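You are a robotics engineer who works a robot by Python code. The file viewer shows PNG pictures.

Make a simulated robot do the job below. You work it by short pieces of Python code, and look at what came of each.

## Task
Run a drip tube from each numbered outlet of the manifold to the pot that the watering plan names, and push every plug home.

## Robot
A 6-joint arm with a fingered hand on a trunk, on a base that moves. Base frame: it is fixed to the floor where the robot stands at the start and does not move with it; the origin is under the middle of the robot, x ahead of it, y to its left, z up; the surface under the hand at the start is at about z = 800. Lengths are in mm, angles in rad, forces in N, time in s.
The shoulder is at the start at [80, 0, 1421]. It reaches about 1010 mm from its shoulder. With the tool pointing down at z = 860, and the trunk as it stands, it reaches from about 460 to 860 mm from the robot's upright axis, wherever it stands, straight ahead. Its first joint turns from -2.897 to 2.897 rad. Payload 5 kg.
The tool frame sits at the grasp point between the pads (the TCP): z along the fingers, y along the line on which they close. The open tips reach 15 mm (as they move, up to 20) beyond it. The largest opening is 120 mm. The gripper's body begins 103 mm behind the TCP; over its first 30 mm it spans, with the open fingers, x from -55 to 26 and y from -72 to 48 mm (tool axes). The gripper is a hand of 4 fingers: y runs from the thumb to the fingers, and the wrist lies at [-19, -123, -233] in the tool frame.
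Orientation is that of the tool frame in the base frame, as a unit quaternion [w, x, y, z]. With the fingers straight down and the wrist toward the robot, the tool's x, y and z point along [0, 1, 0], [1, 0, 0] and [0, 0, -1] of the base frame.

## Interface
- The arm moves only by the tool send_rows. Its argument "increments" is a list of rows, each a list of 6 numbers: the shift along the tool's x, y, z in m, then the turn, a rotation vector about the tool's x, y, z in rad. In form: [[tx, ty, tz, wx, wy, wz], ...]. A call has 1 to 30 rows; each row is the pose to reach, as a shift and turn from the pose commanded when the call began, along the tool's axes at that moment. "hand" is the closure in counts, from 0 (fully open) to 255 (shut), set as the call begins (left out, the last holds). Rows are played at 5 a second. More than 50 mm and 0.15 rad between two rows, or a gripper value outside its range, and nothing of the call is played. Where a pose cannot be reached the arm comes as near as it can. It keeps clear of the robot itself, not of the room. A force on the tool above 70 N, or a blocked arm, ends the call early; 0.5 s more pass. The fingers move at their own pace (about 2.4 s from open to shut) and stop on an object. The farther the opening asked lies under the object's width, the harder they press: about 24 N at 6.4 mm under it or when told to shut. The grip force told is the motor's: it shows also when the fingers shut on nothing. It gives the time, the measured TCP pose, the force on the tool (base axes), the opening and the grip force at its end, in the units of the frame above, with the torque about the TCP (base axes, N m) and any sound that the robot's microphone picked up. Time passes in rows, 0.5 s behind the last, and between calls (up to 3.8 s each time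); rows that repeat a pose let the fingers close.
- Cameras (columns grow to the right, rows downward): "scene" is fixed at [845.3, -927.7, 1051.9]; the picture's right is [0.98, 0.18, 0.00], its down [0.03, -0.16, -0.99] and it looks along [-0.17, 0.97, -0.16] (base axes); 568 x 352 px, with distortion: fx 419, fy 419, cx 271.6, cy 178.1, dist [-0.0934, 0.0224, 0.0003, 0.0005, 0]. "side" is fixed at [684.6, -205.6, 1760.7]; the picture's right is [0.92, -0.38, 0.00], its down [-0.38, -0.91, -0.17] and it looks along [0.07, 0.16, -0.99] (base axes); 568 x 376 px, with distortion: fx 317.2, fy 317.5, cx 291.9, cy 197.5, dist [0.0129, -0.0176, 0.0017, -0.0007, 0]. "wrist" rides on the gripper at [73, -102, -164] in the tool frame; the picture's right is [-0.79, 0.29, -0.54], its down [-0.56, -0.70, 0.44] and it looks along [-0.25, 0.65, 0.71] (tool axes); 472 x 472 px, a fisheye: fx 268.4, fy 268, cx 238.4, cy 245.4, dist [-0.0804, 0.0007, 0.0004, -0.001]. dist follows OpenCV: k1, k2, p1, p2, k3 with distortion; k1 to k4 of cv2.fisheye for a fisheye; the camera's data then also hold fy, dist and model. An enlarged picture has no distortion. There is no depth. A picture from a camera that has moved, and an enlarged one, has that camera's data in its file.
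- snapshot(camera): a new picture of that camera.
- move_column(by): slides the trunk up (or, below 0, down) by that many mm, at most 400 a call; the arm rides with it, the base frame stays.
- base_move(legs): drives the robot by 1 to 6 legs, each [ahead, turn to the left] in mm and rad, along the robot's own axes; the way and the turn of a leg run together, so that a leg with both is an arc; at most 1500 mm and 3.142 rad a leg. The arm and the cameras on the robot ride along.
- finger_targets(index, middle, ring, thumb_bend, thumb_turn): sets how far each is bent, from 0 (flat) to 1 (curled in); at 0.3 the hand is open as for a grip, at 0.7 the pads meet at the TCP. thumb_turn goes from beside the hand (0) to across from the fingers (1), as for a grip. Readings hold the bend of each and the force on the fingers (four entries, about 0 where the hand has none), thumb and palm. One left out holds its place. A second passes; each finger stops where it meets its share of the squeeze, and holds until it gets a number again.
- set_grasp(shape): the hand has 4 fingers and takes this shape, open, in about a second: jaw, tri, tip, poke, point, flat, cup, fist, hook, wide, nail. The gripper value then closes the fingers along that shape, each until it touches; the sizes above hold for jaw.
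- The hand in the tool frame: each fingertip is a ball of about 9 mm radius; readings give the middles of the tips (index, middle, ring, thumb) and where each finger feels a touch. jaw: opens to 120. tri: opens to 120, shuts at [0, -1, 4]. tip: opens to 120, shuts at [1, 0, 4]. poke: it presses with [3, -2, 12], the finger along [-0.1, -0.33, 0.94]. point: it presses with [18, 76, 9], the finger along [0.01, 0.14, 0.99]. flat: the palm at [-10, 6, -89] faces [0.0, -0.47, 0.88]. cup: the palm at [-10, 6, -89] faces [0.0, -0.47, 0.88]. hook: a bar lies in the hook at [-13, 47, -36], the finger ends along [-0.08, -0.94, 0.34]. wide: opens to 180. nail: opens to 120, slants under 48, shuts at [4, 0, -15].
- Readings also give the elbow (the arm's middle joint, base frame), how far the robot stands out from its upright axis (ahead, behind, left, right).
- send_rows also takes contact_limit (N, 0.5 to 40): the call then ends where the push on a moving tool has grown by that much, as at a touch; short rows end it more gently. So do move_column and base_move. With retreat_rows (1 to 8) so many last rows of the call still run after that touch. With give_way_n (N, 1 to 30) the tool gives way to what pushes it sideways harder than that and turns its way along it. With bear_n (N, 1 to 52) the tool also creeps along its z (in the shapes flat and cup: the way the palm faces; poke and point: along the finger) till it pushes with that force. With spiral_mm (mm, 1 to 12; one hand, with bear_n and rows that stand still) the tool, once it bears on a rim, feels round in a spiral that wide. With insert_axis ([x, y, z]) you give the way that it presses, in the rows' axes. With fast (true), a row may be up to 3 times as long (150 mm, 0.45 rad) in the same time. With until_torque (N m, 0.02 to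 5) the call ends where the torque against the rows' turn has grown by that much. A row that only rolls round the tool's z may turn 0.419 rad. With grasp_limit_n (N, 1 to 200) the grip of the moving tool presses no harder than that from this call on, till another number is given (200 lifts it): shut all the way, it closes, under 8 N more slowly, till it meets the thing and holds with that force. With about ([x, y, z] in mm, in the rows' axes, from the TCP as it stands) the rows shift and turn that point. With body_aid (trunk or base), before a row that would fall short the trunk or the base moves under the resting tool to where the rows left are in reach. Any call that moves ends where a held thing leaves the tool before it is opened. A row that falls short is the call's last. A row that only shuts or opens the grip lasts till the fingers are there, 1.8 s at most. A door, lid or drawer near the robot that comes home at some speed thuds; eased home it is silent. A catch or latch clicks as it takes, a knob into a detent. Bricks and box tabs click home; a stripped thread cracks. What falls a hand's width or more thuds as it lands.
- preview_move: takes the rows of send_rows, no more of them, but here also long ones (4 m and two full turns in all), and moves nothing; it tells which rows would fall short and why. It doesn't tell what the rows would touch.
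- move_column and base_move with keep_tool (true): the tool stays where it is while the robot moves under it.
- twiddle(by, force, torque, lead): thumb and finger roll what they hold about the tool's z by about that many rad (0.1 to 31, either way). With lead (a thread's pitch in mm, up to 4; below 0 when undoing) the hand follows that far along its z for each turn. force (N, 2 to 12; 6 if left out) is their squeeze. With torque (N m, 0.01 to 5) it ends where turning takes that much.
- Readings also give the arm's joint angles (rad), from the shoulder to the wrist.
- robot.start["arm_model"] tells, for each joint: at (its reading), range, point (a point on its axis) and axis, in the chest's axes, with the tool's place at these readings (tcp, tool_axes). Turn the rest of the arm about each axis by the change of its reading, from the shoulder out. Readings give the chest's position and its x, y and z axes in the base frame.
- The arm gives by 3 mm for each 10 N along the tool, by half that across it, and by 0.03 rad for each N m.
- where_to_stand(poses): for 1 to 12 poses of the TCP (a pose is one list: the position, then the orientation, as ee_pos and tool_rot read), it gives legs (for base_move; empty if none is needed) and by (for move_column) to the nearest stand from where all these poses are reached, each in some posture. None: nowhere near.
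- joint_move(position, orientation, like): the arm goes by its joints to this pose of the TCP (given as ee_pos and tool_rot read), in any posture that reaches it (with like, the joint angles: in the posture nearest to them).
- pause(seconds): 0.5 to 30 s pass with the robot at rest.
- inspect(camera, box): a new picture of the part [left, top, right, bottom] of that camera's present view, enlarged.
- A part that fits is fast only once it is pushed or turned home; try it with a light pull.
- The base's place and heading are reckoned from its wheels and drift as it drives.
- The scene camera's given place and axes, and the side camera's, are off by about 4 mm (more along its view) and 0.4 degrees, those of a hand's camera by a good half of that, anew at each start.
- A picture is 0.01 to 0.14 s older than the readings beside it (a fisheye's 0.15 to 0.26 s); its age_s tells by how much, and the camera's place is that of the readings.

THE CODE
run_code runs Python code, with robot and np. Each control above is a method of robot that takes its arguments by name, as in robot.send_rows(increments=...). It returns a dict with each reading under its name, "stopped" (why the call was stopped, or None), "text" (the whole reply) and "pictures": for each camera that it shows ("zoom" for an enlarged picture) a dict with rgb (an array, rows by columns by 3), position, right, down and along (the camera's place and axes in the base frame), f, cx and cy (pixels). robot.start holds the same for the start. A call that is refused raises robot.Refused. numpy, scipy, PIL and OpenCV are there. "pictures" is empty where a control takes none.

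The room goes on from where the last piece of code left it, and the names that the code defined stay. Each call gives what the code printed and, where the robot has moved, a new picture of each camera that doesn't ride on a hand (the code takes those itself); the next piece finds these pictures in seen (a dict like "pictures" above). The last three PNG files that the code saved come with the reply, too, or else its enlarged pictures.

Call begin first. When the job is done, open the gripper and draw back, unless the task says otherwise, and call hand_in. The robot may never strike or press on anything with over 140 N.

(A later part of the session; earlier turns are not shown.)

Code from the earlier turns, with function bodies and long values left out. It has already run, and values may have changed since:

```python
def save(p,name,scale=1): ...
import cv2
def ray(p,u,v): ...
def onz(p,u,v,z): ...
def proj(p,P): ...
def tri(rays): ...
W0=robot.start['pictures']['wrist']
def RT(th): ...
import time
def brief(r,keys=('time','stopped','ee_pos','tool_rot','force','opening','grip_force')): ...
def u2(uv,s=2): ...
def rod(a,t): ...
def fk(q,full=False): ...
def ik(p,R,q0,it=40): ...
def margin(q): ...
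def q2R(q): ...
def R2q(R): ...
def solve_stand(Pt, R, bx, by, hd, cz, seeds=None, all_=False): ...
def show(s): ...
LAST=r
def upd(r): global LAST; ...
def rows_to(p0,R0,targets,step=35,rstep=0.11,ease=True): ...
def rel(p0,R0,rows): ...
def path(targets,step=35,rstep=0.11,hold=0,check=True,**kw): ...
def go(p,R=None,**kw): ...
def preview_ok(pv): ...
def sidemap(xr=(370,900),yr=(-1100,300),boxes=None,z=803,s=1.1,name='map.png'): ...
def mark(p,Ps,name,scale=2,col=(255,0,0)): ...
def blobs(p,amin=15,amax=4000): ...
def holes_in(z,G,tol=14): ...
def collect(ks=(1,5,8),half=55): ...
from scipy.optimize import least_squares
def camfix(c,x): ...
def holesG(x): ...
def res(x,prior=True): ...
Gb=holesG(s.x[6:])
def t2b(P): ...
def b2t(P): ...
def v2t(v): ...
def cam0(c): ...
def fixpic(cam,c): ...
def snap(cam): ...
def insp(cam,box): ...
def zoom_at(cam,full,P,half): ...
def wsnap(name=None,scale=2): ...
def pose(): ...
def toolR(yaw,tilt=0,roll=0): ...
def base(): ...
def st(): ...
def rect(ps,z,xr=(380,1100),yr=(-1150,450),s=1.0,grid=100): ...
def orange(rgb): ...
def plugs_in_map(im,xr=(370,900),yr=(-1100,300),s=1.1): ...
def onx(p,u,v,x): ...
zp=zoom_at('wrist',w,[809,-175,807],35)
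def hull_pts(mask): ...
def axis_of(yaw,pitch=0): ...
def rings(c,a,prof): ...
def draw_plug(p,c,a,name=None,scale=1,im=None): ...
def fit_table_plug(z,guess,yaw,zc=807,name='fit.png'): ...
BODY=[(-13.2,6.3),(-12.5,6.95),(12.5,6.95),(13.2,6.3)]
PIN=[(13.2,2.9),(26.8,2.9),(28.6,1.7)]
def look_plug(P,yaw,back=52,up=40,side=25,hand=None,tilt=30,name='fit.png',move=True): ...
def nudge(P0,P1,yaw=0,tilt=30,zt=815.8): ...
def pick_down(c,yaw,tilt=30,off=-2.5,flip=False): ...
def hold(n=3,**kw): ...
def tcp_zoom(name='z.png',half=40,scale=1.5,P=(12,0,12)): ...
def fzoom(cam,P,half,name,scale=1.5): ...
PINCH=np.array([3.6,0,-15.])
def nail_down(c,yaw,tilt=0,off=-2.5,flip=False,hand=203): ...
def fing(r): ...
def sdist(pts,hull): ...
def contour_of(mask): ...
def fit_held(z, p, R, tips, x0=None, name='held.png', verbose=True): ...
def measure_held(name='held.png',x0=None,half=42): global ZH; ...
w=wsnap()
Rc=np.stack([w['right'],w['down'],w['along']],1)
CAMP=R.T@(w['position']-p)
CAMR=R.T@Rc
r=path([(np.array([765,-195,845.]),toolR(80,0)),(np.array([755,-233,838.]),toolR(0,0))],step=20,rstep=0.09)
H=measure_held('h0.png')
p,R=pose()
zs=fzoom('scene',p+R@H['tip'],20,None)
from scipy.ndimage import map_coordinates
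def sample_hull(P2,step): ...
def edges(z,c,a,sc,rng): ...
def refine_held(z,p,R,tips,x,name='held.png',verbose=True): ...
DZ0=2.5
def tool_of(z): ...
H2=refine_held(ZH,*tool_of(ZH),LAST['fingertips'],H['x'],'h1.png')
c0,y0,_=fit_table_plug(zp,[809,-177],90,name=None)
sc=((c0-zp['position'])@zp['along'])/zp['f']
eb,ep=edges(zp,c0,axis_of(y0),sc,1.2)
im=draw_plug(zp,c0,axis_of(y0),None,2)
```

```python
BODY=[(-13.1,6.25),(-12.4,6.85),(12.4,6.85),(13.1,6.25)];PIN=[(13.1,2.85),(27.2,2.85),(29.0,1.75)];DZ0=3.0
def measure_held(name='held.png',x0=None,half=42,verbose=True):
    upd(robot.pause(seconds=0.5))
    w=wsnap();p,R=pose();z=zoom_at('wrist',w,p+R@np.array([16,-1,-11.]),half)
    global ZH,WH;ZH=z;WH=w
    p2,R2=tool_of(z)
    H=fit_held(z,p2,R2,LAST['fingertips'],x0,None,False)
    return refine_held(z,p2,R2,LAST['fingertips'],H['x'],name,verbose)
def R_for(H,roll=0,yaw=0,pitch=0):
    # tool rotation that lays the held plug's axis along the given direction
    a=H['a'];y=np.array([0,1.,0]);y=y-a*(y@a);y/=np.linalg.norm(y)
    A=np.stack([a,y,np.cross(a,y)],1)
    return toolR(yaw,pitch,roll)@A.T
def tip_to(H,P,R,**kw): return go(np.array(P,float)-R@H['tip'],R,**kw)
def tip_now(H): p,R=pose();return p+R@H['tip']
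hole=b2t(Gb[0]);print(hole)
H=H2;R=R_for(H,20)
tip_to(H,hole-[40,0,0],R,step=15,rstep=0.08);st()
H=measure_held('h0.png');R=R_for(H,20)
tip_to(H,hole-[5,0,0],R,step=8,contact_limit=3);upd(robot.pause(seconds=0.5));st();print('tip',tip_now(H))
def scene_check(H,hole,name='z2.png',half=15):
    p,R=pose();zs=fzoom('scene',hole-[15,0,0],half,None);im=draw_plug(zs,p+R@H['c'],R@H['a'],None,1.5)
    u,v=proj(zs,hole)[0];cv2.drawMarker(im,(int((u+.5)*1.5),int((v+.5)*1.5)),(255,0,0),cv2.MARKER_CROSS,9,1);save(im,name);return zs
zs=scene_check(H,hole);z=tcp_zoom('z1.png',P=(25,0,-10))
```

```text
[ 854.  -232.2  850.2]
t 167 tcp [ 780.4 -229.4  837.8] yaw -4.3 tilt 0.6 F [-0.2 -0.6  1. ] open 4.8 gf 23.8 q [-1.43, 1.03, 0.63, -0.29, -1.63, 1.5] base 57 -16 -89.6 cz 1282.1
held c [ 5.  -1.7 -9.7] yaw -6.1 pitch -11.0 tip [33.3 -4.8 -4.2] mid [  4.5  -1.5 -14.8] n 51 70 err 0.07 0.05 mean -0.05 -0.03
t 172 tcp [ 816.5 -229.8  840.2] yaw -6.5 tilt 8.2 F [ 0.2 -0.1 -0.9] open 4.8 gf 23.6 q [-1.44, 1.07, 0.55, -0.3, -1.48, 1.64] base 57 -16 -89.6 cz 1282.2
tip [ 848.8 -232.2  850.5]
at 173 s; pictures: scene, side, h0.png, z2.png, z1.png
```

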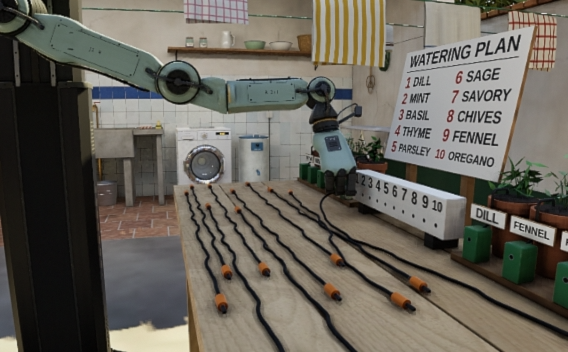

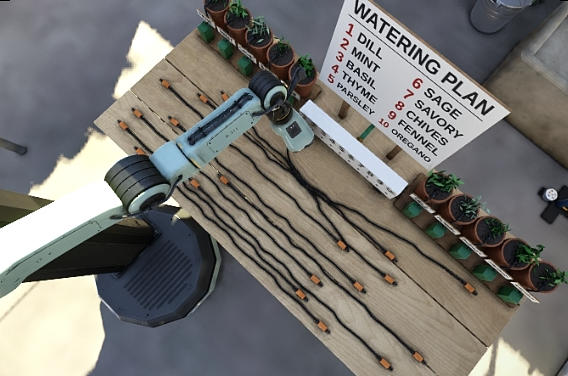

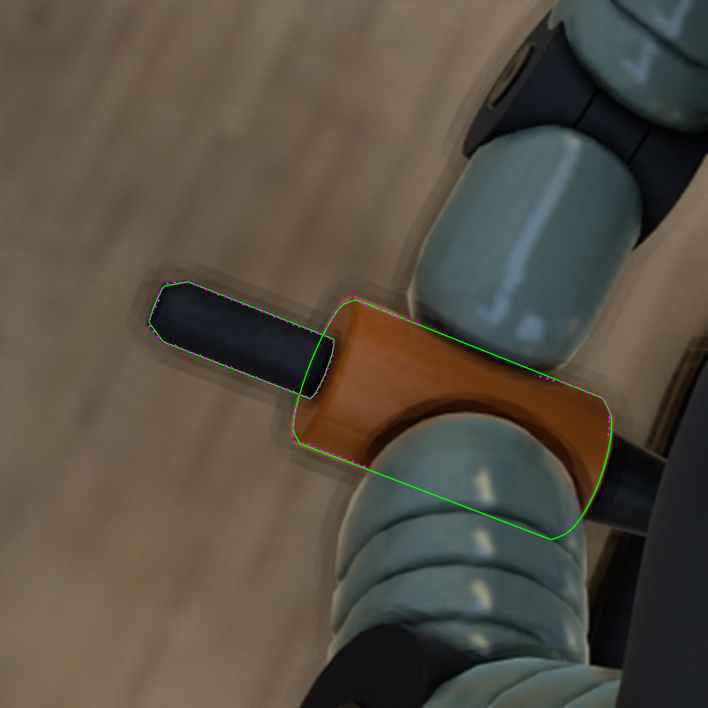

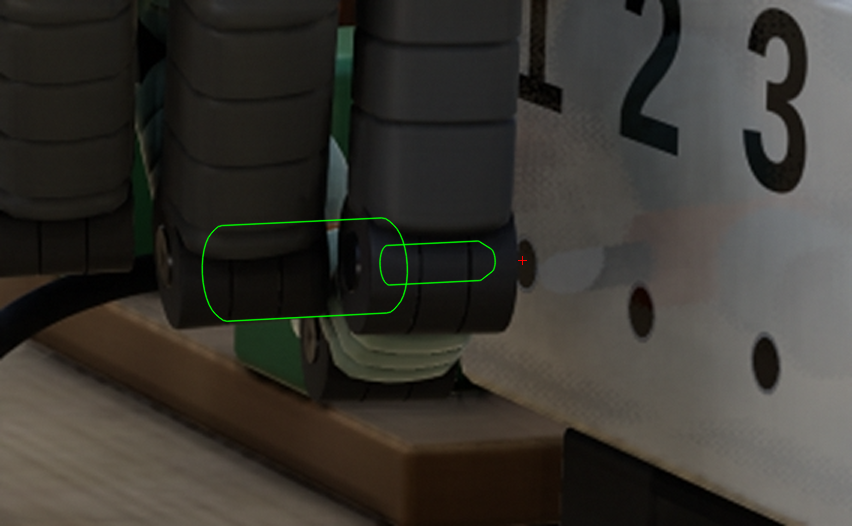

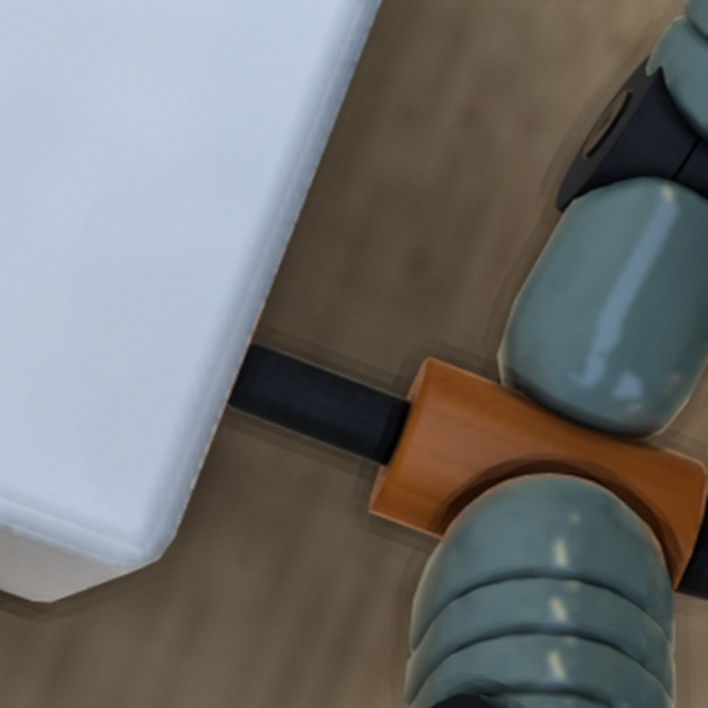

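```python
p,R=pose();go(p-[25,0,0],R,step=10);st()
for i in range(3):
    H=measure_held('h%d.png'%i,x0=H['x']);fing(LAST);print(LAST['time'],LAST['opening'],LAST['grip_force'],(pose()[1]@H['a']).round(2).tolist())
    upd(robot.pause(seconds=3))
p,R=pose();zs=fzoom('side',p,25,'s.png')
```

```text
t 178 tcp [ 791.7 -230.4  839.1] yaw -6.5 tilt 8.2 F [-0.1  0.6  0. ] open 4.9 gf 24.1 q [-1.44, 0.93, 0.82, -0.3, -1.62, 1.6] base 57 -16 -89.6 cz 1282.2
held c [ 5.3 -2.6 -9.5] yaw -2.1 pitch -20.3 tip [32.5 -3.6  0.5] mid [  4.2  -2.5 -15.3] n 53 69 err 0.09 0.07 mean -0.09 -0.07
  ff [24.7, 0.0, 0.0, 0.1, 22.2, 0.0] tips [5.6, 9.9, -14.8] [2.7, -14.9, -15.8] touch [[1.5, 4.7, -8.5], None, None, [4.2, -9.6, -13.4]]
179.1 4.9 23.6 [0.98, -0.01, -0.18]
held c [ 5.3 -2.5 -9.6] yaw -2.3 pitch -20.4 tip [32.4 -3.6  0.5] mid [  4.3  -2.7 -15.5] n 53 67 err 0.09 0.08 mean -0.08 -0.08
  ff [25.1, 0.0, 0.0, 0.1, 22.6, 0.1] tips [5.6, 9.9, -14.8] [3.0, -15.3, -16.1] touch [[2.4, 3.8, -9.1], None, None, [4.0, -9.3, -13.0]]
184.4 4.9 24.0 [0.98, -0.01, -0.18]
held c [ 4.5 -2.7 -9.9] yaw -4.8 pitch -22.0 tip [31.3 -5.   1. ] mid [  3.6  -2.5 -15.4] n 54 69 err 0.12 0.07 mean -0.11 -0.07
  ff [25.3, 0.1, 0.0, 0.0, 23.2, 0.0] tips [5.6, 9.9, -14.8] [1.6, -14.9, -16.0] touch [[1.5, 4.1, -8.4], None, None, [2.7, -9.0, -13.0]]
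188.1 4.8 23.9 [0.98, 0.04, -0.19]
at 192 s; pictures: scene, side, h1.png, h2.png, s.png
```

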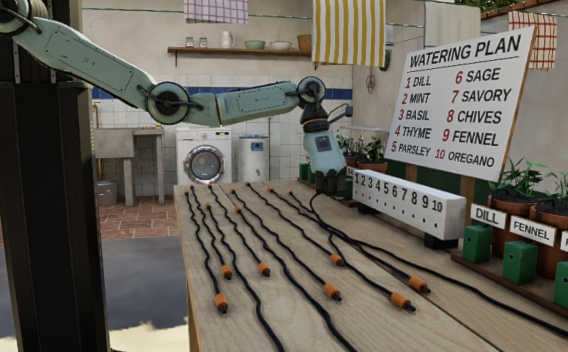

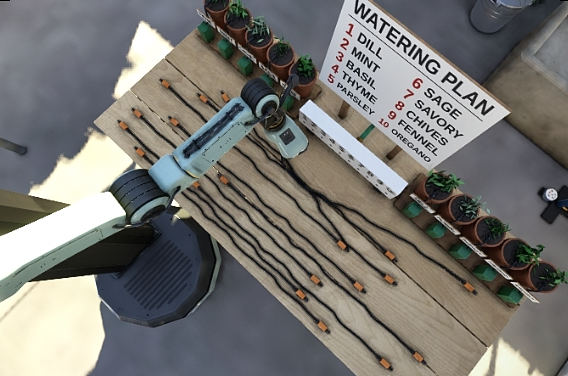

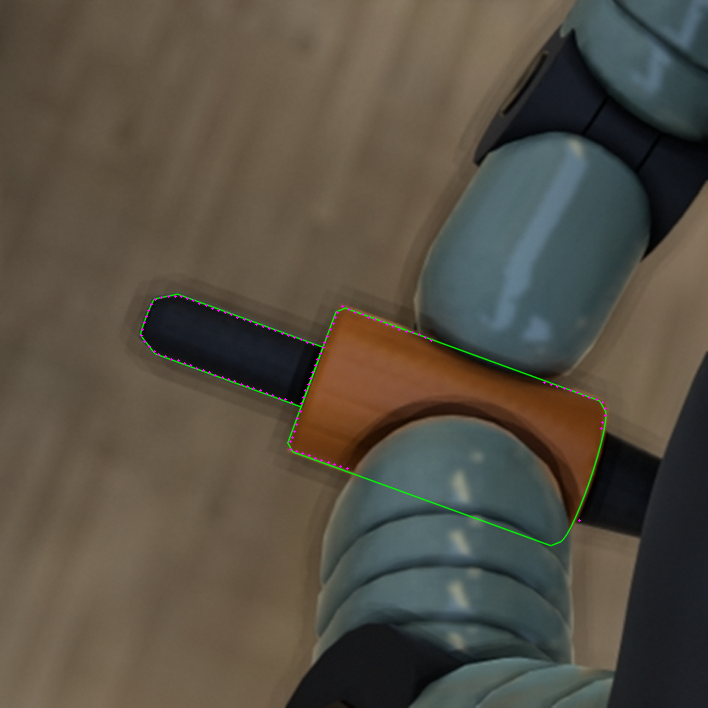

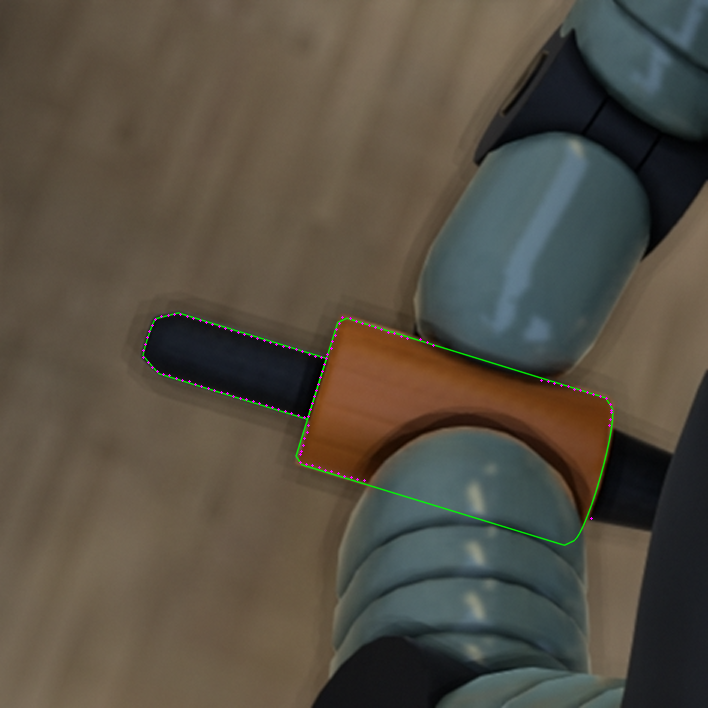

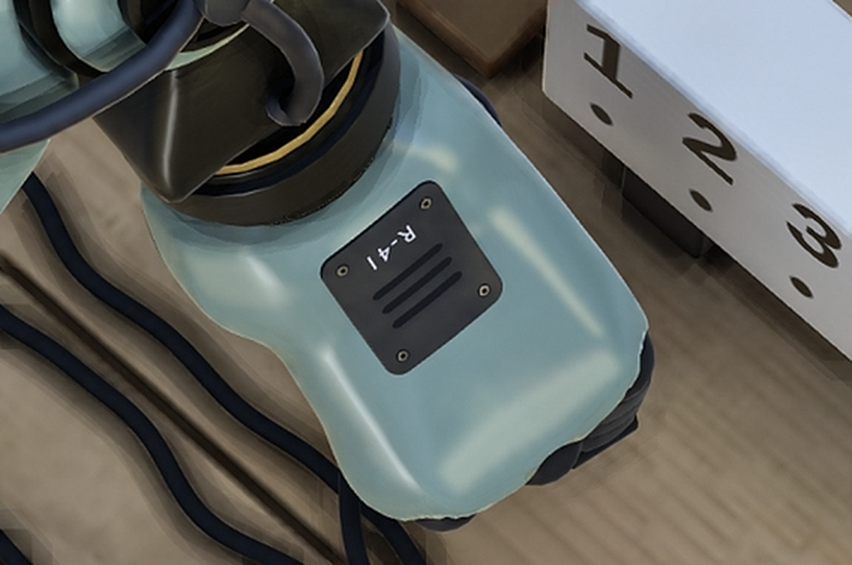

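```python
r=hold(3,hand=255,grasp_limit_n=16)
H=measure_held('h0.png',x0=H['x'])
for i in range(2):
    R=R_for(H,15);tip_to(H,hole-[14,0,0],R,step=8,rstep=0.06,contact_limit=4);st()
    H=measure_held('h%d.png'%i,x0=H['x']);fing(LAST);print(LAST['time'],(pose()[1]@H['a']).round(2).tolist(),tip_now(H))
zs=scene_check(H,hole)
```

```text
held c [ 5.7 -3.3 -9.8] yaw -6.6 pitch -22.4 tip [32.3 -6.4  1.3] mid [  4.5  -2.8 -14.9] n 55 69 err 0.17 0.08 mean -0.13 -0.07
t 197 tcp [ 808.7 -232.   839.4] yaw -6.3 tilt 20.2 F [-0.   0.4 -0.1] open 4.9 gf 16.4 q [-1.47, 0.81, 1.0, -0.4, -1.51, 1.72] base 57 -16 -89.6 cz 1282.2
held c [ 7.4 -3.4 -9.8] yaw -21.2 pitch -10.8 tip [ 33.9 -13.7  -4.4] mid [  7.2  -3.5 -15.2] n 53 71 err 0.07 0.06 mean -0.04 -0.06
  ff [15.9, 0.0, 0.1, 0.0, 16.6, 0.1] tips [12.5, 8.9, -15.2] [1.8, -16.0, -15.2] touch [[7.7, 2.6, -10.5], None, None, [6.4, -9.5, -11.0]]
197.8 [0.95, 0.2, 0.24] [ 839.4 -226.2  858.3]
t 200 tcp [ 806.4 -231.6  838.1] yaw -20.1 tilt 7.2 F [-1.7  0.5  0.2] open 4.6 gf 16.2 q [-1.48, 1.23, 0.18, -0.42, -1.44, 1.96] base 57 -16 -89.6 cz 1279.3
held c [ 9.8 -3.8 -9.8] yaw -21.2 pitch -3.6 tip [ 36.8 -14.2  -8. ] mid [  9.7  -3.8 -15.2] n 53 71 err 0.10 0.09 mean -0.06 -0.08
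  ff [16.4, 0.0, 0.0, 0.1, 17.0, 0.0] tips [14.4, 8.9, -14.9] [5.0, -16.5, -15.5] touch [[12.0, 2.7, -10.4], None, None, [8.3, -10.4, -9.5]]
200.5 [0.99, -0.0, 0.14] [ 843.3 -233.7  853.9]
at 202 s; pictures: scene, side, h0.png, h1.png, z2.png
```

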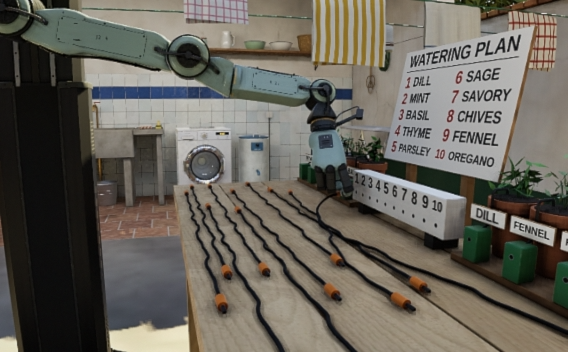

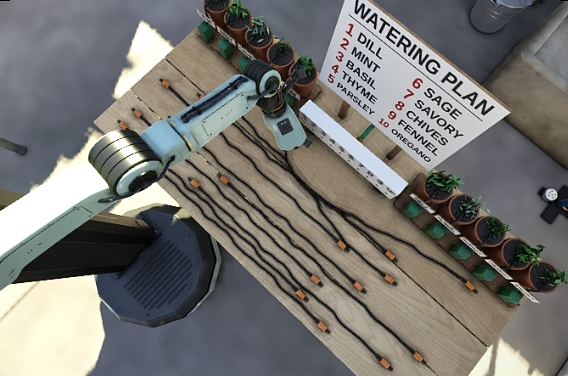

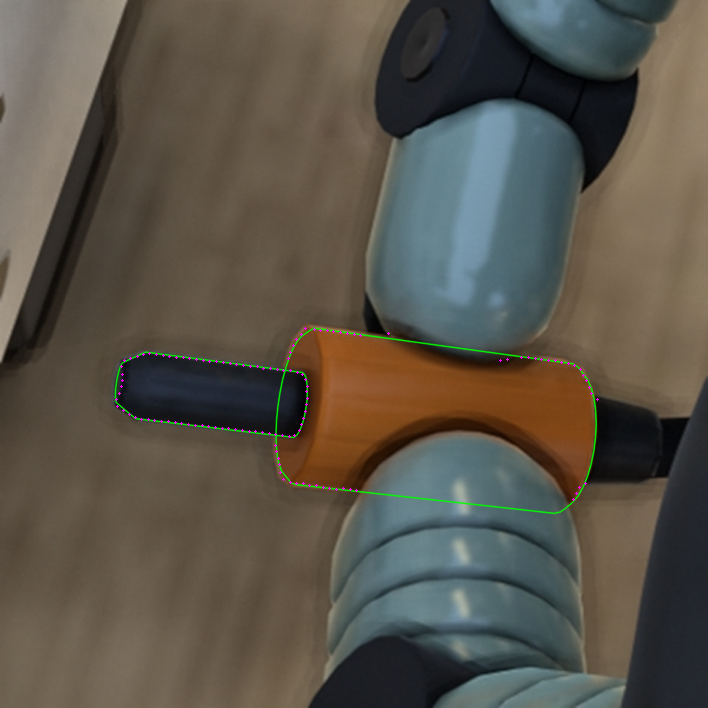

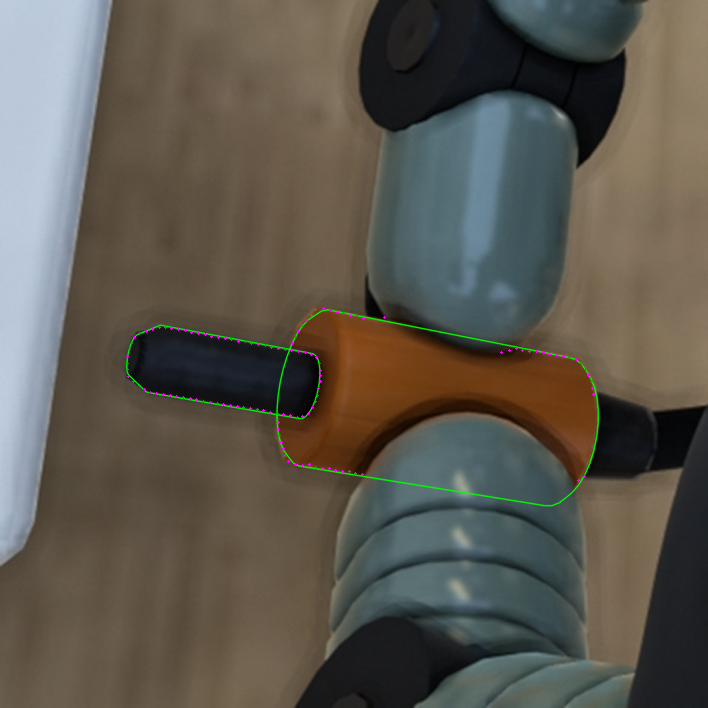

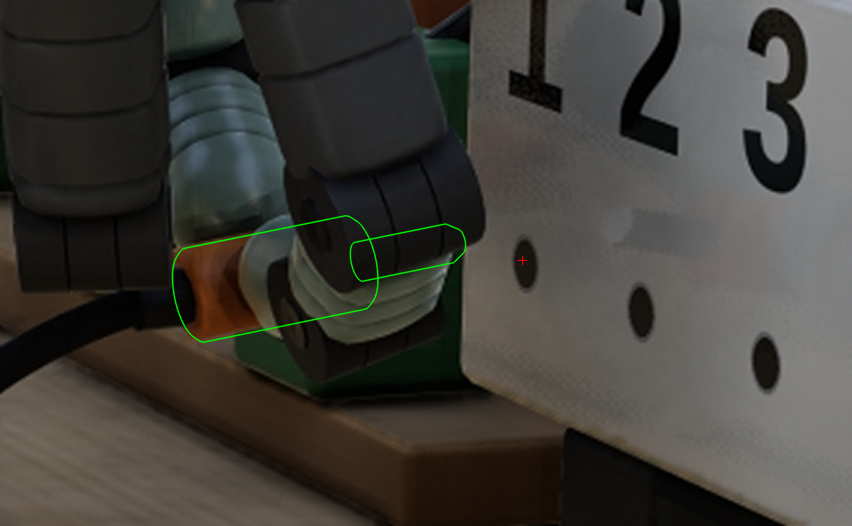

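```python
p,R=pose();go([765,-233,832],toolR(0,5),step=12,rstep=0.07);st();fing(LAST)
r=hold(4,hand=255,grasp_limit_n=7);st();fing(r)
for i in range(3):
    t0=time.time();H=measure_held('h%d.png'%i,x0=H['x']);fing(LAST);print(LAST['time'],time.time()-t0,(pose()[1]@H['a']).round(2).tolist())
    upd(robot.pause(seconds=2))
```

```text
t 206 tcp [ 763.1 -233.   833.5] yaw 0.1 tilt 4.8 F [ 0.2 -0.2 -0.1] open 4.1 gf 16.1 q [-1.54, 0.83, 0.93, -0.64, -1.65, 1.49] base 57 -16 -89.6 cz 1282.2
  ff [16.7, 0.0, 0.0, 0.0, 17.2, 0.0] tips [14.4, 8.9, -14.9] [6.1, -15.9, -15.6] touch [[11.7, 3.6, -10.7], None, None, [10.6, -10.1, -9.9]]
t 206 tcp [ 763.1 -232.8  833.5] yaw 0.0 tilt 4.9 F [ 0.4  0.1 -0.2] open 4.4 gf 8.2 q [-1.54, 0.83, 0.93, -0.64, -1.65, 1.49] base 57 -16 -89.6 cz 1282.2
  ff [7.7, 0.0, 0.0, 0.1, 7.1, 0.0] tips [4.9, 10.8, -13.8] [4.9, -15.4, -16.2] touch [[3.3, 4.2, -9.3], None, None, [4.6, -7.7, -11.9]]
held c [ 5.8 -3.1 -9.6] yaw 3.6 pitch -17.0 tip [33.5 -1.4 -1.1] mid [  4.9  -2.  -15.1] n 50 69 err 0.14 0.05 mean -0.12 -0.02
  ff [7.3, 0.1, 0.0, 0.1, 7.1, 0.0] tips [4.9, 10.8, -13.8] [4.9, -14.9, -16.4] touch [[2.9, 4.5, -8.9], None, None, [3.9, -7.6, -11.6]]
207.2 5.277435302734375 [0.98, -0.06, -0.21]
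held c [ 5.1 -3.9 -9.2] yaw 1.0 pitch -17.3 tip [32.8 -3.4 -0.5] mid [  4.   -2.4 -14.7] n 57 69 err 0.16 0.03 mean -0.14 -0.01
  ff [7.6, 0.1, 0.1, 0.0, 7.5, 0.0] tips [4.9, 10.8, -13.8] [3.0, -15.7, -15.5] touch [[0.1, 3.9, -7.7], None, None, [4.4, -8.9, -12.5]]
211.4 4.7172465324401855 [0.98, -0.02, -0.21]
held c [ 5.2 -4.4 -9.1] yaw 2.4 pitch -16.1 tip [33.  -3.3 -1.1] mid [  4.3  -2.6 -15.4] n 57 69 err 0.17 0.03 mean -0.14 -0.02
  ff [7.0, 0.1, 0.0, 0.0, 7.6, 0.0] tips [5.7, 10.4, -15.3] [3.0, -15.7, -15.5] touch [[-0.2, 4.1, -7.0], None, None, [2.9, -8.8, -11.9]]
215.7 5.4202494621276855 [0.98, -0.04, -0.19]
at 220 s; pictures: scene, side, h0.png, h1.png, h2.png
```

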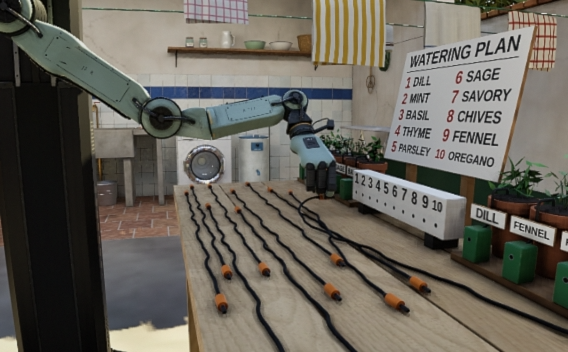

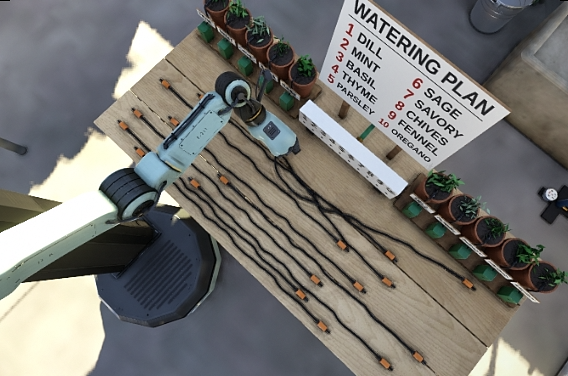

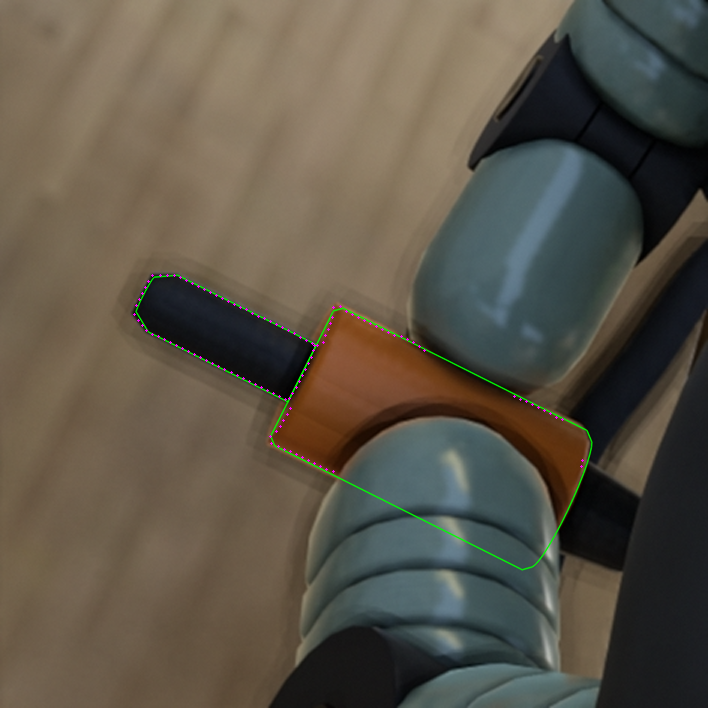

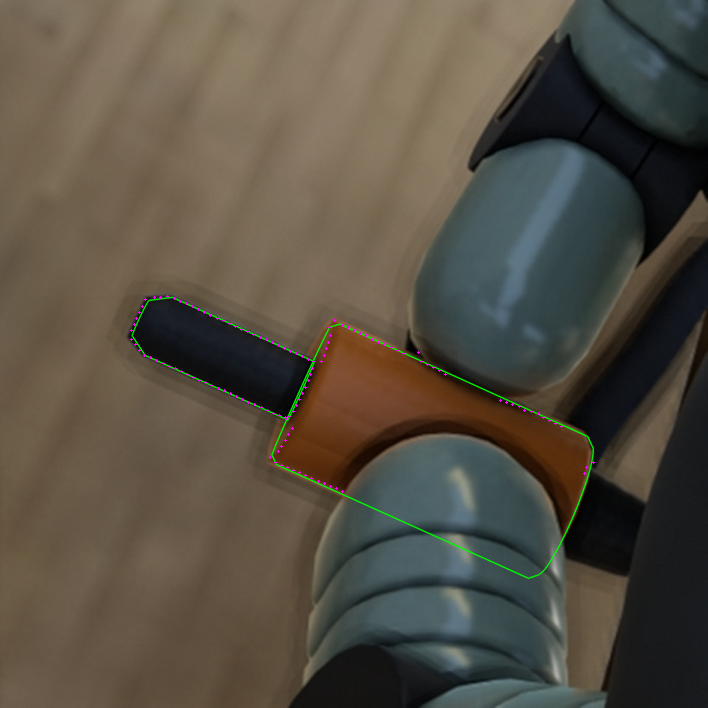

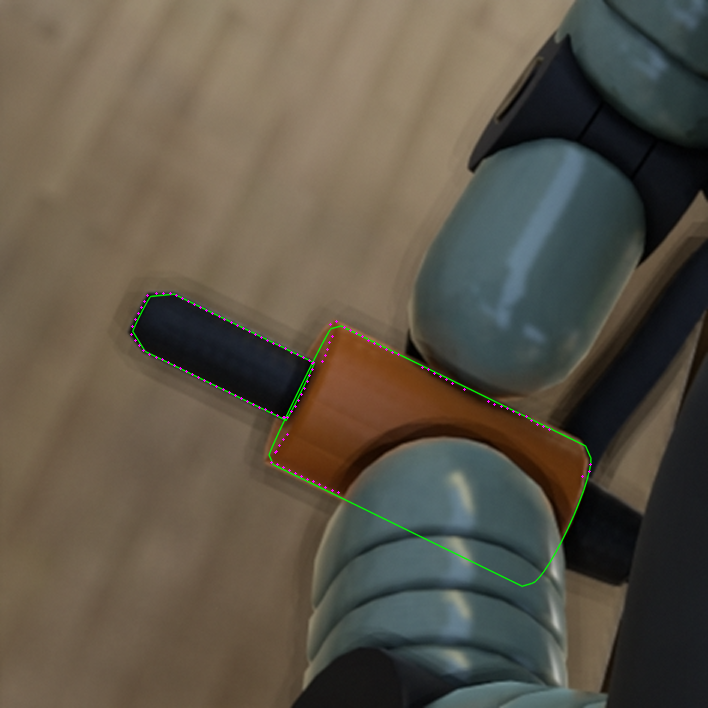

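```python
def place(P,R,zc=None):
    zc=810.5-(R@PINCH)[2];t=np.array([P[0],P[1],0])-R@PINCH
    go([t[0],t[1],zc+12],R,step=15,rstep=0.08)
    r=go([t[0],t[1],zc-4],R,step=2,contact_limit=2);st()
    r=hold(3,hand=200)
    p,_=pose();go(p+[0,0,35],R,step=10)
place([780,-233],toolR(0,10))
c,yw,e=look_plug([780,-233],0,side=20,tilt=15,up=35);print(c,yw,e);st()
w=wsnap('w.png')
```

```text
STOPPED: stopped in row 5: the force on the tool changed by as much as was asked; the commanded pose now lies on the row's line, as far along as the tool got
t 227 tcp [ 778.9 -232.6  800.5] yaw -0.0 tilt 10.3 F [-2.  -0.3  0. ] open 5.9 gf 7.5 q [-1.54, 0.81, 0.87, -0.65, -1.5, 1.6] base 57 -16 -89.6 cz 1282.2
[ 764.1 -193.4  807. ] 44.247537545786514 1.9394573599498175
t 232 tcp [ 726.5 -211.7  841.5] yaw 0.2 tilt 14.9 F [-0.   0.7  0. ] open 26.7 gf 0.1 q [-1.58, 0.6, 1.36, -0.66, -1.68, 1.5] base 57 -16 -89.6 cz 1282.2
at 232 s; pictures: scene, side, fit.png, w.png
```

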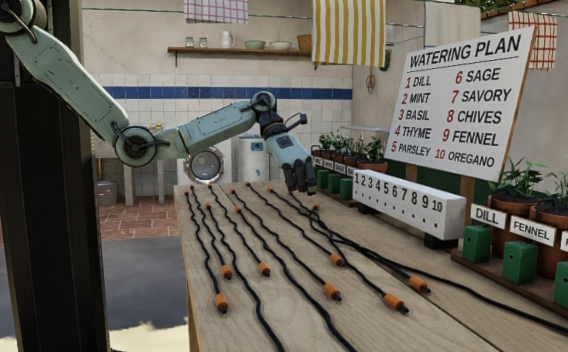

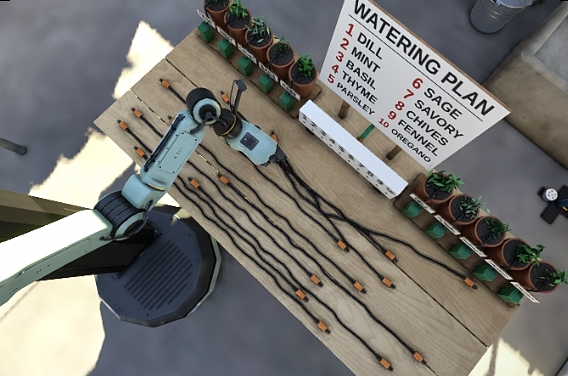

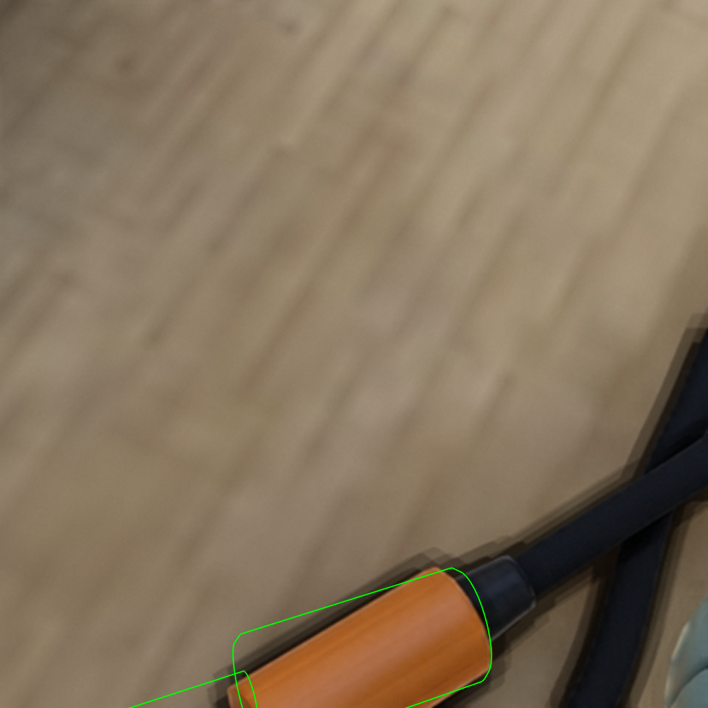

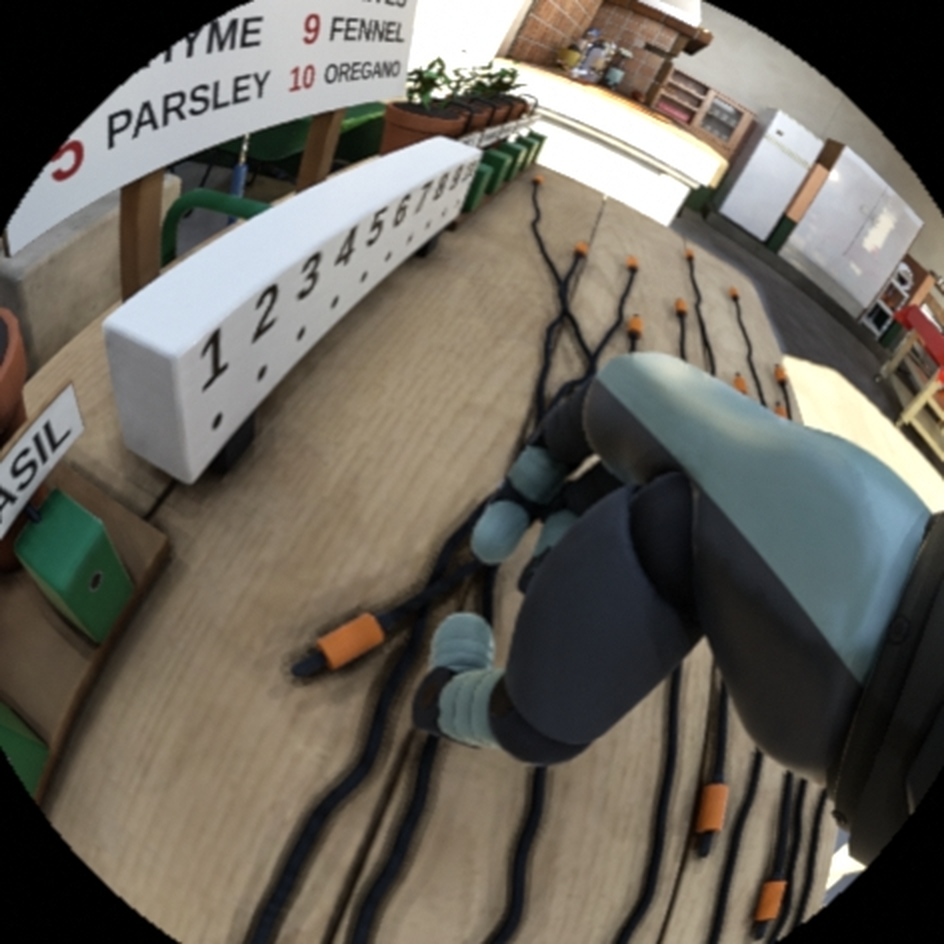

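```python
WK={k:v for k,v in W0.items() if k not in('rgb',)}
def wcam():
    p,R=pose();c=dict(WK);c['position']=p+R@CAMP;c['right'],c['down'],c['along']=(R@CAMR).T;c['rgb']=np.zeros((472,472,1));return c
def wzoom(P,half): return zoom_at('wrist',wcam(),P,half)
def look_plug(P,yaw,back=45,up=35,side=22,hand=None,tilt=12,name='fit.png',move=True,half=50):
    a=axis_of(yaw);l=np.array([-a[1],a[0],0])
    if move: go(np.array([P[0],P[1],807])-a*back+l*side+[0,0,up],toolR(yaw,tilt),**({} if hand is None else dict(hand=hand)))
    upd(robot.pause(seconds=0.5))
    global ZP
    for k in range(3):
        ZP=z=wzoom([P[0],P[1],807],half)
        c,yw,e=fit_table_plug(z,P,yaw,name=name)
        u,v=proj(z,c)[0]
        if 120<u<352 and 120<v<352: break
        P=c
    return c,yw,e
def measure_held(name='held.png',x0=None,verbose=True):
    p,R=pose();z=wzoom(p+R@np.array([16,-2,-11.]),42)
    global ZH;ZH=z
    p2,R2=tool_of(z)
    if x0 is None: x0=fit_held(z,p2,R2,LAST['fingertips'],None,None,False)['x']
    H=refine_held(z,p2,R2,LAST['fingertips'],x0,name,False)
    if H['err']>0.2 or len(H['ep'])<50:
        x0=fit_held(z,p2,R2,LAST['fingertips'],x0,None,False)['x'];H=refine_held(z,p2,R2,LAST['fingertips'],x0,name,False)
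    if verbose: print('  t %.1f held c'%LAST['time'],H['c'],'yaw %.1f pitch %.1f'%tuple(H['x'][3:]),'tip',H['tip'],'n',len(H['eb']),len(H['ep']),'err %.2f'%H['err'],'tips',LAST['fingertips'][0],LAST['fingertips'][3])
    return H
_refine=refine_held
def refine_held(z,p,R,tips,x,name='held.png',verbose=True):
    H=_refine(z,p,R,tips,x,name,verbose)
    sc=((p+R@H['c']-z['position'])@z['along'])/z['f'];c,a=p+R@H['c'],R@H['a']
    H['err']=float(np.mean(np.minimum(np.abs(np.r_[sdist(H['eb'],proj(z,rings(c,a,BODY))),sdist(H['ep'],proj(z,rings(c,a,PIN)))])*sc,1.)))
    return H
c,yw,e=look_plug([764,-190],58);print(c,yw,e);st()
save(rect([wsnap()],803,(660,860),(-320,-80),4,20),'r.png')
```

```text
[ 762.7 -190.4  807. ] 59.45639706511376 0.20017833912444005
t 235 tcp [ 722.3 -217.1  842.7] yaw 57.8 tilt 12.1 F [0.7 0.6 0.1] open 26.7 gf 0.0 q [-1.36, 0.48, 1.6, -0.05, -1.39, 0.41] base 57 -16 -89.6 cz 1282.2
at 235 s; pictures: scene, side, fit.png, r.png
```

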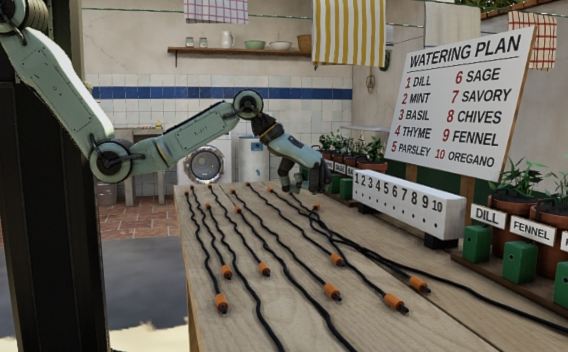

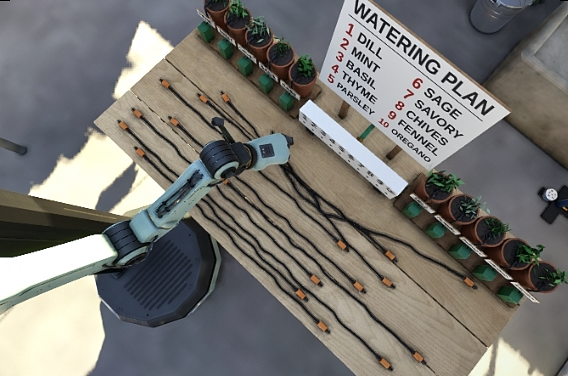

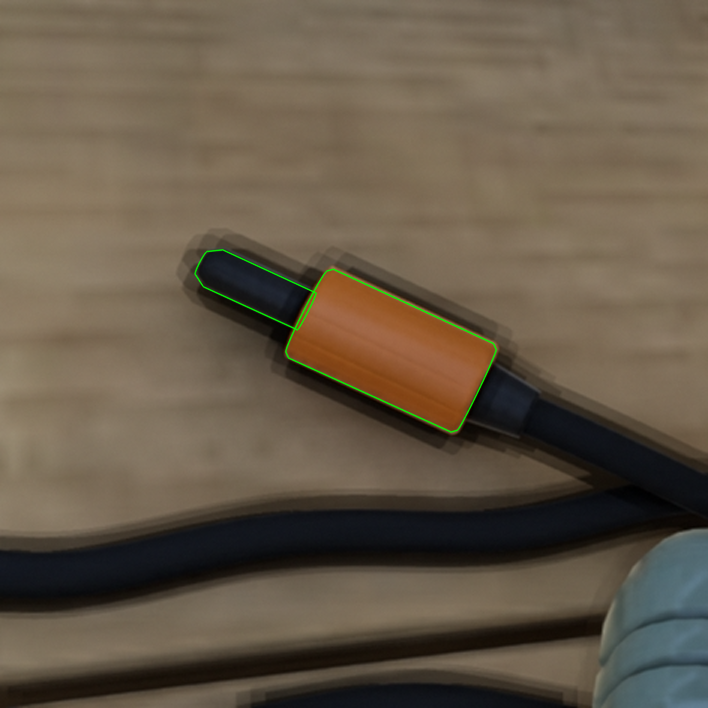

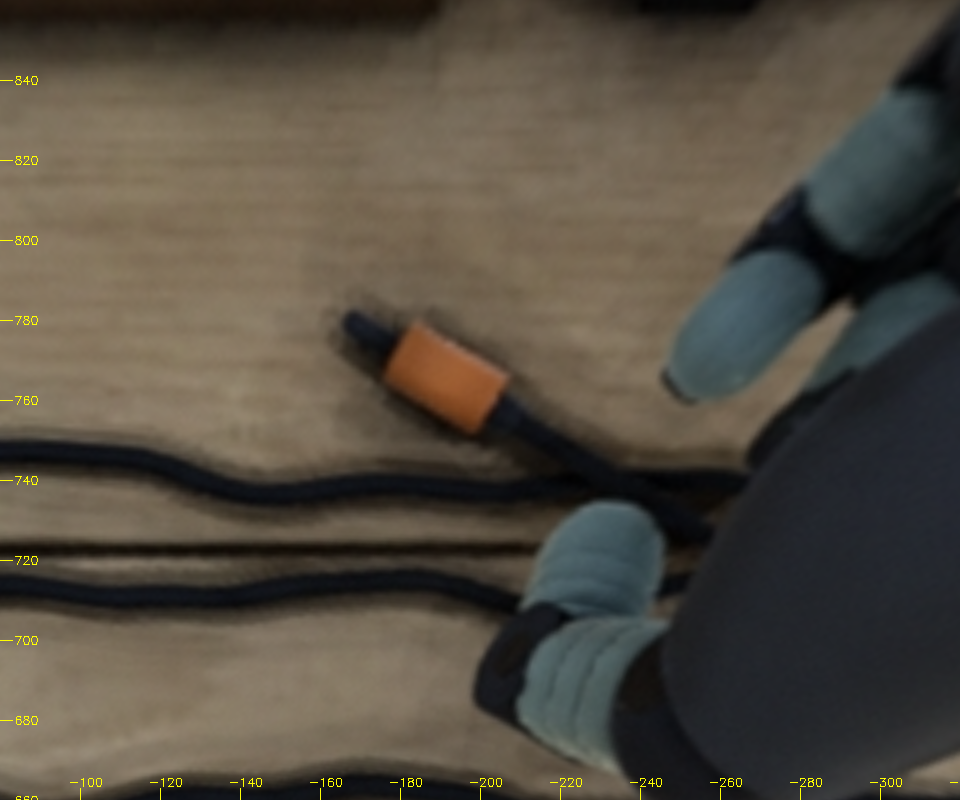

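```python
TILT=10;ROLL=-3
def grip_pose(c,yaw,h,off=-2.0,tilt=None,roll=None,flip=False):
    R=toolR(yaw+(180 if flip else 0),TILT if tilt is None else tilt,ROLL if roll is None else roll)
    return np.array([c[0],c[1],810.5+h])+axis_of(yaw)*off-R@PINCH,R
go(*grip_pose(c,yw,25),hand=203)
go(*grip_pose(c,yw,8),step=6,contact_limit=3);st()
c2=c+24*np.array([0.8,-0.6,0])
go(*grip_pose(c2,46,8),step=5,rstep=0.05,contact_limit=3);st()
c,yw,e=look_plug(c2,46,move=False,half=42);print(c,yw,e)
save(rect([wsnap()],803,(660,860),(-320,-80),4,20),'r.png')
```

```text
t 237 tcp [ 762.3 -194.2  801.9] yaw 59.8 tilt 10.0 F [ 0.3 -0.5  0.3] open 25.4 gf 0.1 q [-1.42, 0.51, 1.4, -0.12, -1.2, 0.44] base 57 -16 -89.6 cz 1282.2
t 238 tcp [ 781.8 -206.3  803.1] yaw 45.9 tilt 10.3 F [-0.1  0.5 -0.6] open 25.4 gf 0.0 q [-1.46, 0.57, 1.29, -0.31, -1.22, 0.74] base 57 -16 -89.6 cz 1282.2
[ 777.  -205.7  807. ] 21.6395944167937 1.7220504115191324
at 239 s; pictures: scene, side, fit.png, r.png
```

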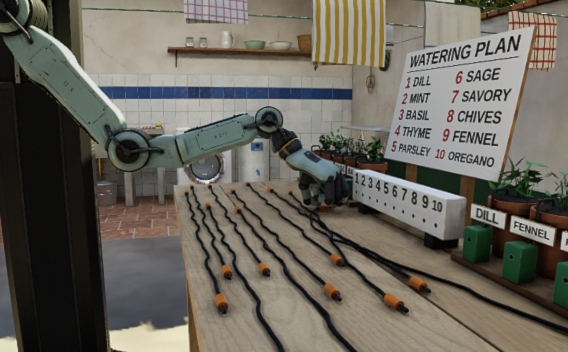

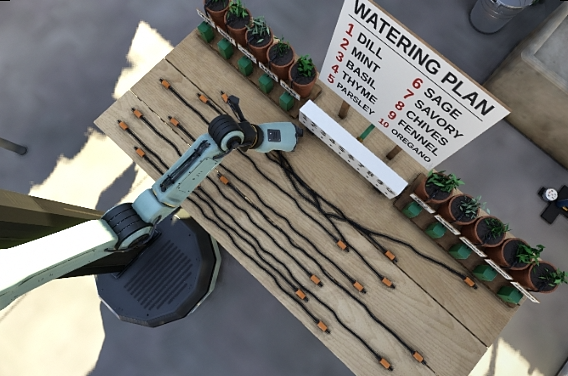

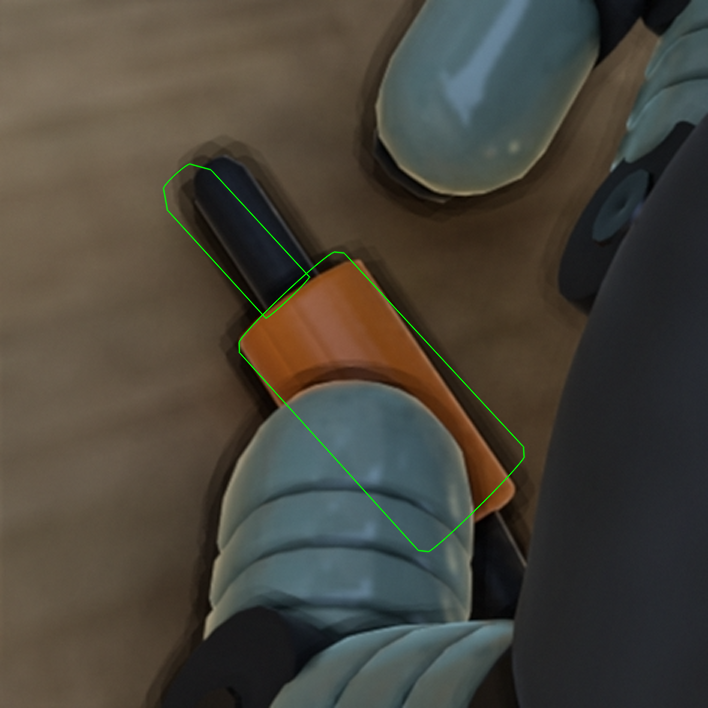

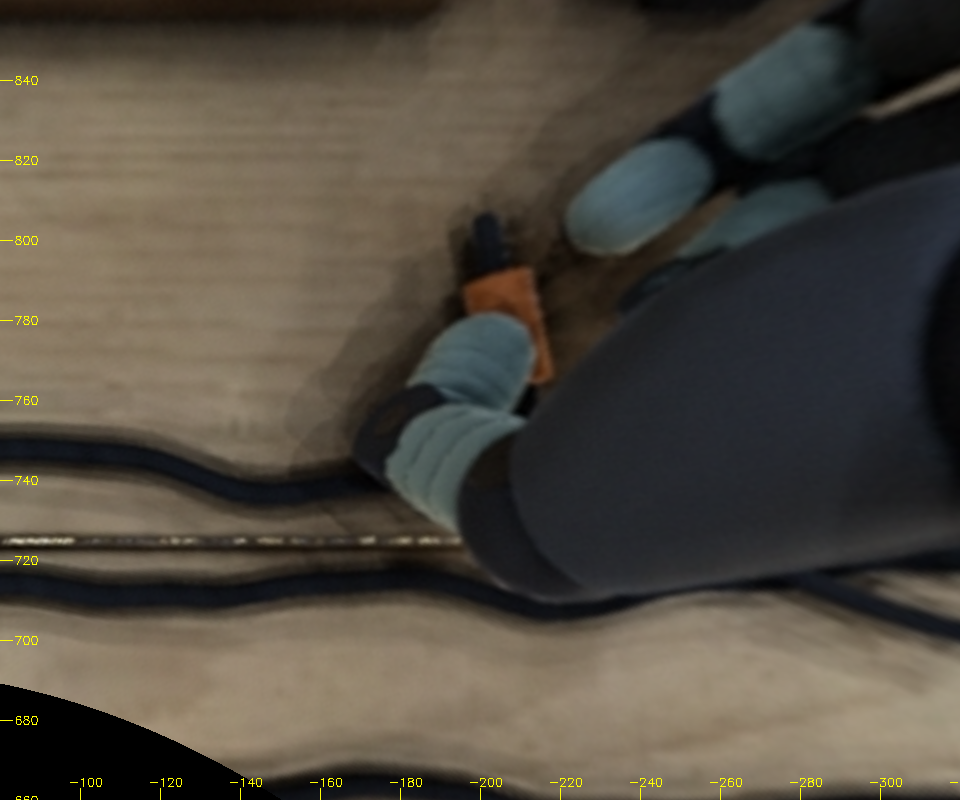

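```python
def fit_table_plug(z,guess,yaw,zc=807,name='fit.png',span=(-40,-15,15,40)):
    hsv=cv2.cvtColor(z['rgb'],cv2.COLOR_RGB2HSV).astype(int)
    m=cv2.morphologyEx(((hsv[...,0]>=5)&(hsv[...,0]<=20)&(hsv[...,1]>145)&(hsv[...,2]>70)).astype(np.uint8),cv2.MORPH_OPEN,np.ones((3,3)))
    n,lab,stt,cen=cv2.connectedComponentsWithStats(m)
    g=proj(z,[guess[0],guess[1],zc])[0]
    c=[i for i in range(1,n) if stt[i,4]>300]
    if not c: save(z,name or 'fit.png');raise RuntimeError('no plug seen')
    i=min(c,key=lambda i:np.linalg.norm(cen[i]-g))
    co=contour_of(lab==i)
    P0=onz(z,*cen[i],zc);sc=((P0-z['position'])@z['along'])/z['f']
    def f(x,k):
        d=sdist(co,proj(z,rings(np.array([x[0],x[1],zc]),axis_of(x[2]),BODY)))*sc
        return np.where(d>0,d,-k*np.tanh(-d/k))
    q=min((least_squares(f,[P0[0],P0[1],yaw+d],args=(1.5,)) for d in span),key=lambda q:q.cost)
    q=least_squares(f,q.x,args=(0.4,))
    yw=yaw+((q.x[2]-yaw+90)%180-90)
    c=np.array([q.x[0],q.x[1],zc]);draw_plug(z,c,axis_of(yw),name,1.5)
    return c,yw,float(np.sqrt((q.fun**2).mean()))
print(fit_table_plug(ZP,[777,-205],20,name='f0.png'))
go(*grip_pose([777,-204],18,8),step=5,rstep=0.07,contact_limit=3);st()
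c,yw,e=look_plug([777,-204],18,move=False,half=42);print(c,yw,e)
```

```text
(array([ 775.7, -204.3,  807. ]), np.float64(11.407447304281021), 0.2793061564638612)
t 241 tcp [ 774.1 -205.6  803.6] yaw 18.1 tilt 9.6 F [ 0.6  0.1 -0.8] open 25.4 gf 0.0 q [-1.57, 0.66, 1.14, -0.62, -1.42, 1.29] base 57 -16 -89.6 cz 1282.2
[ 770.7 -202.9  807. ] 2.3314358572637133 0.251288220568892
at 241 s; pictures: scene, side, f0.png, fit.png
```

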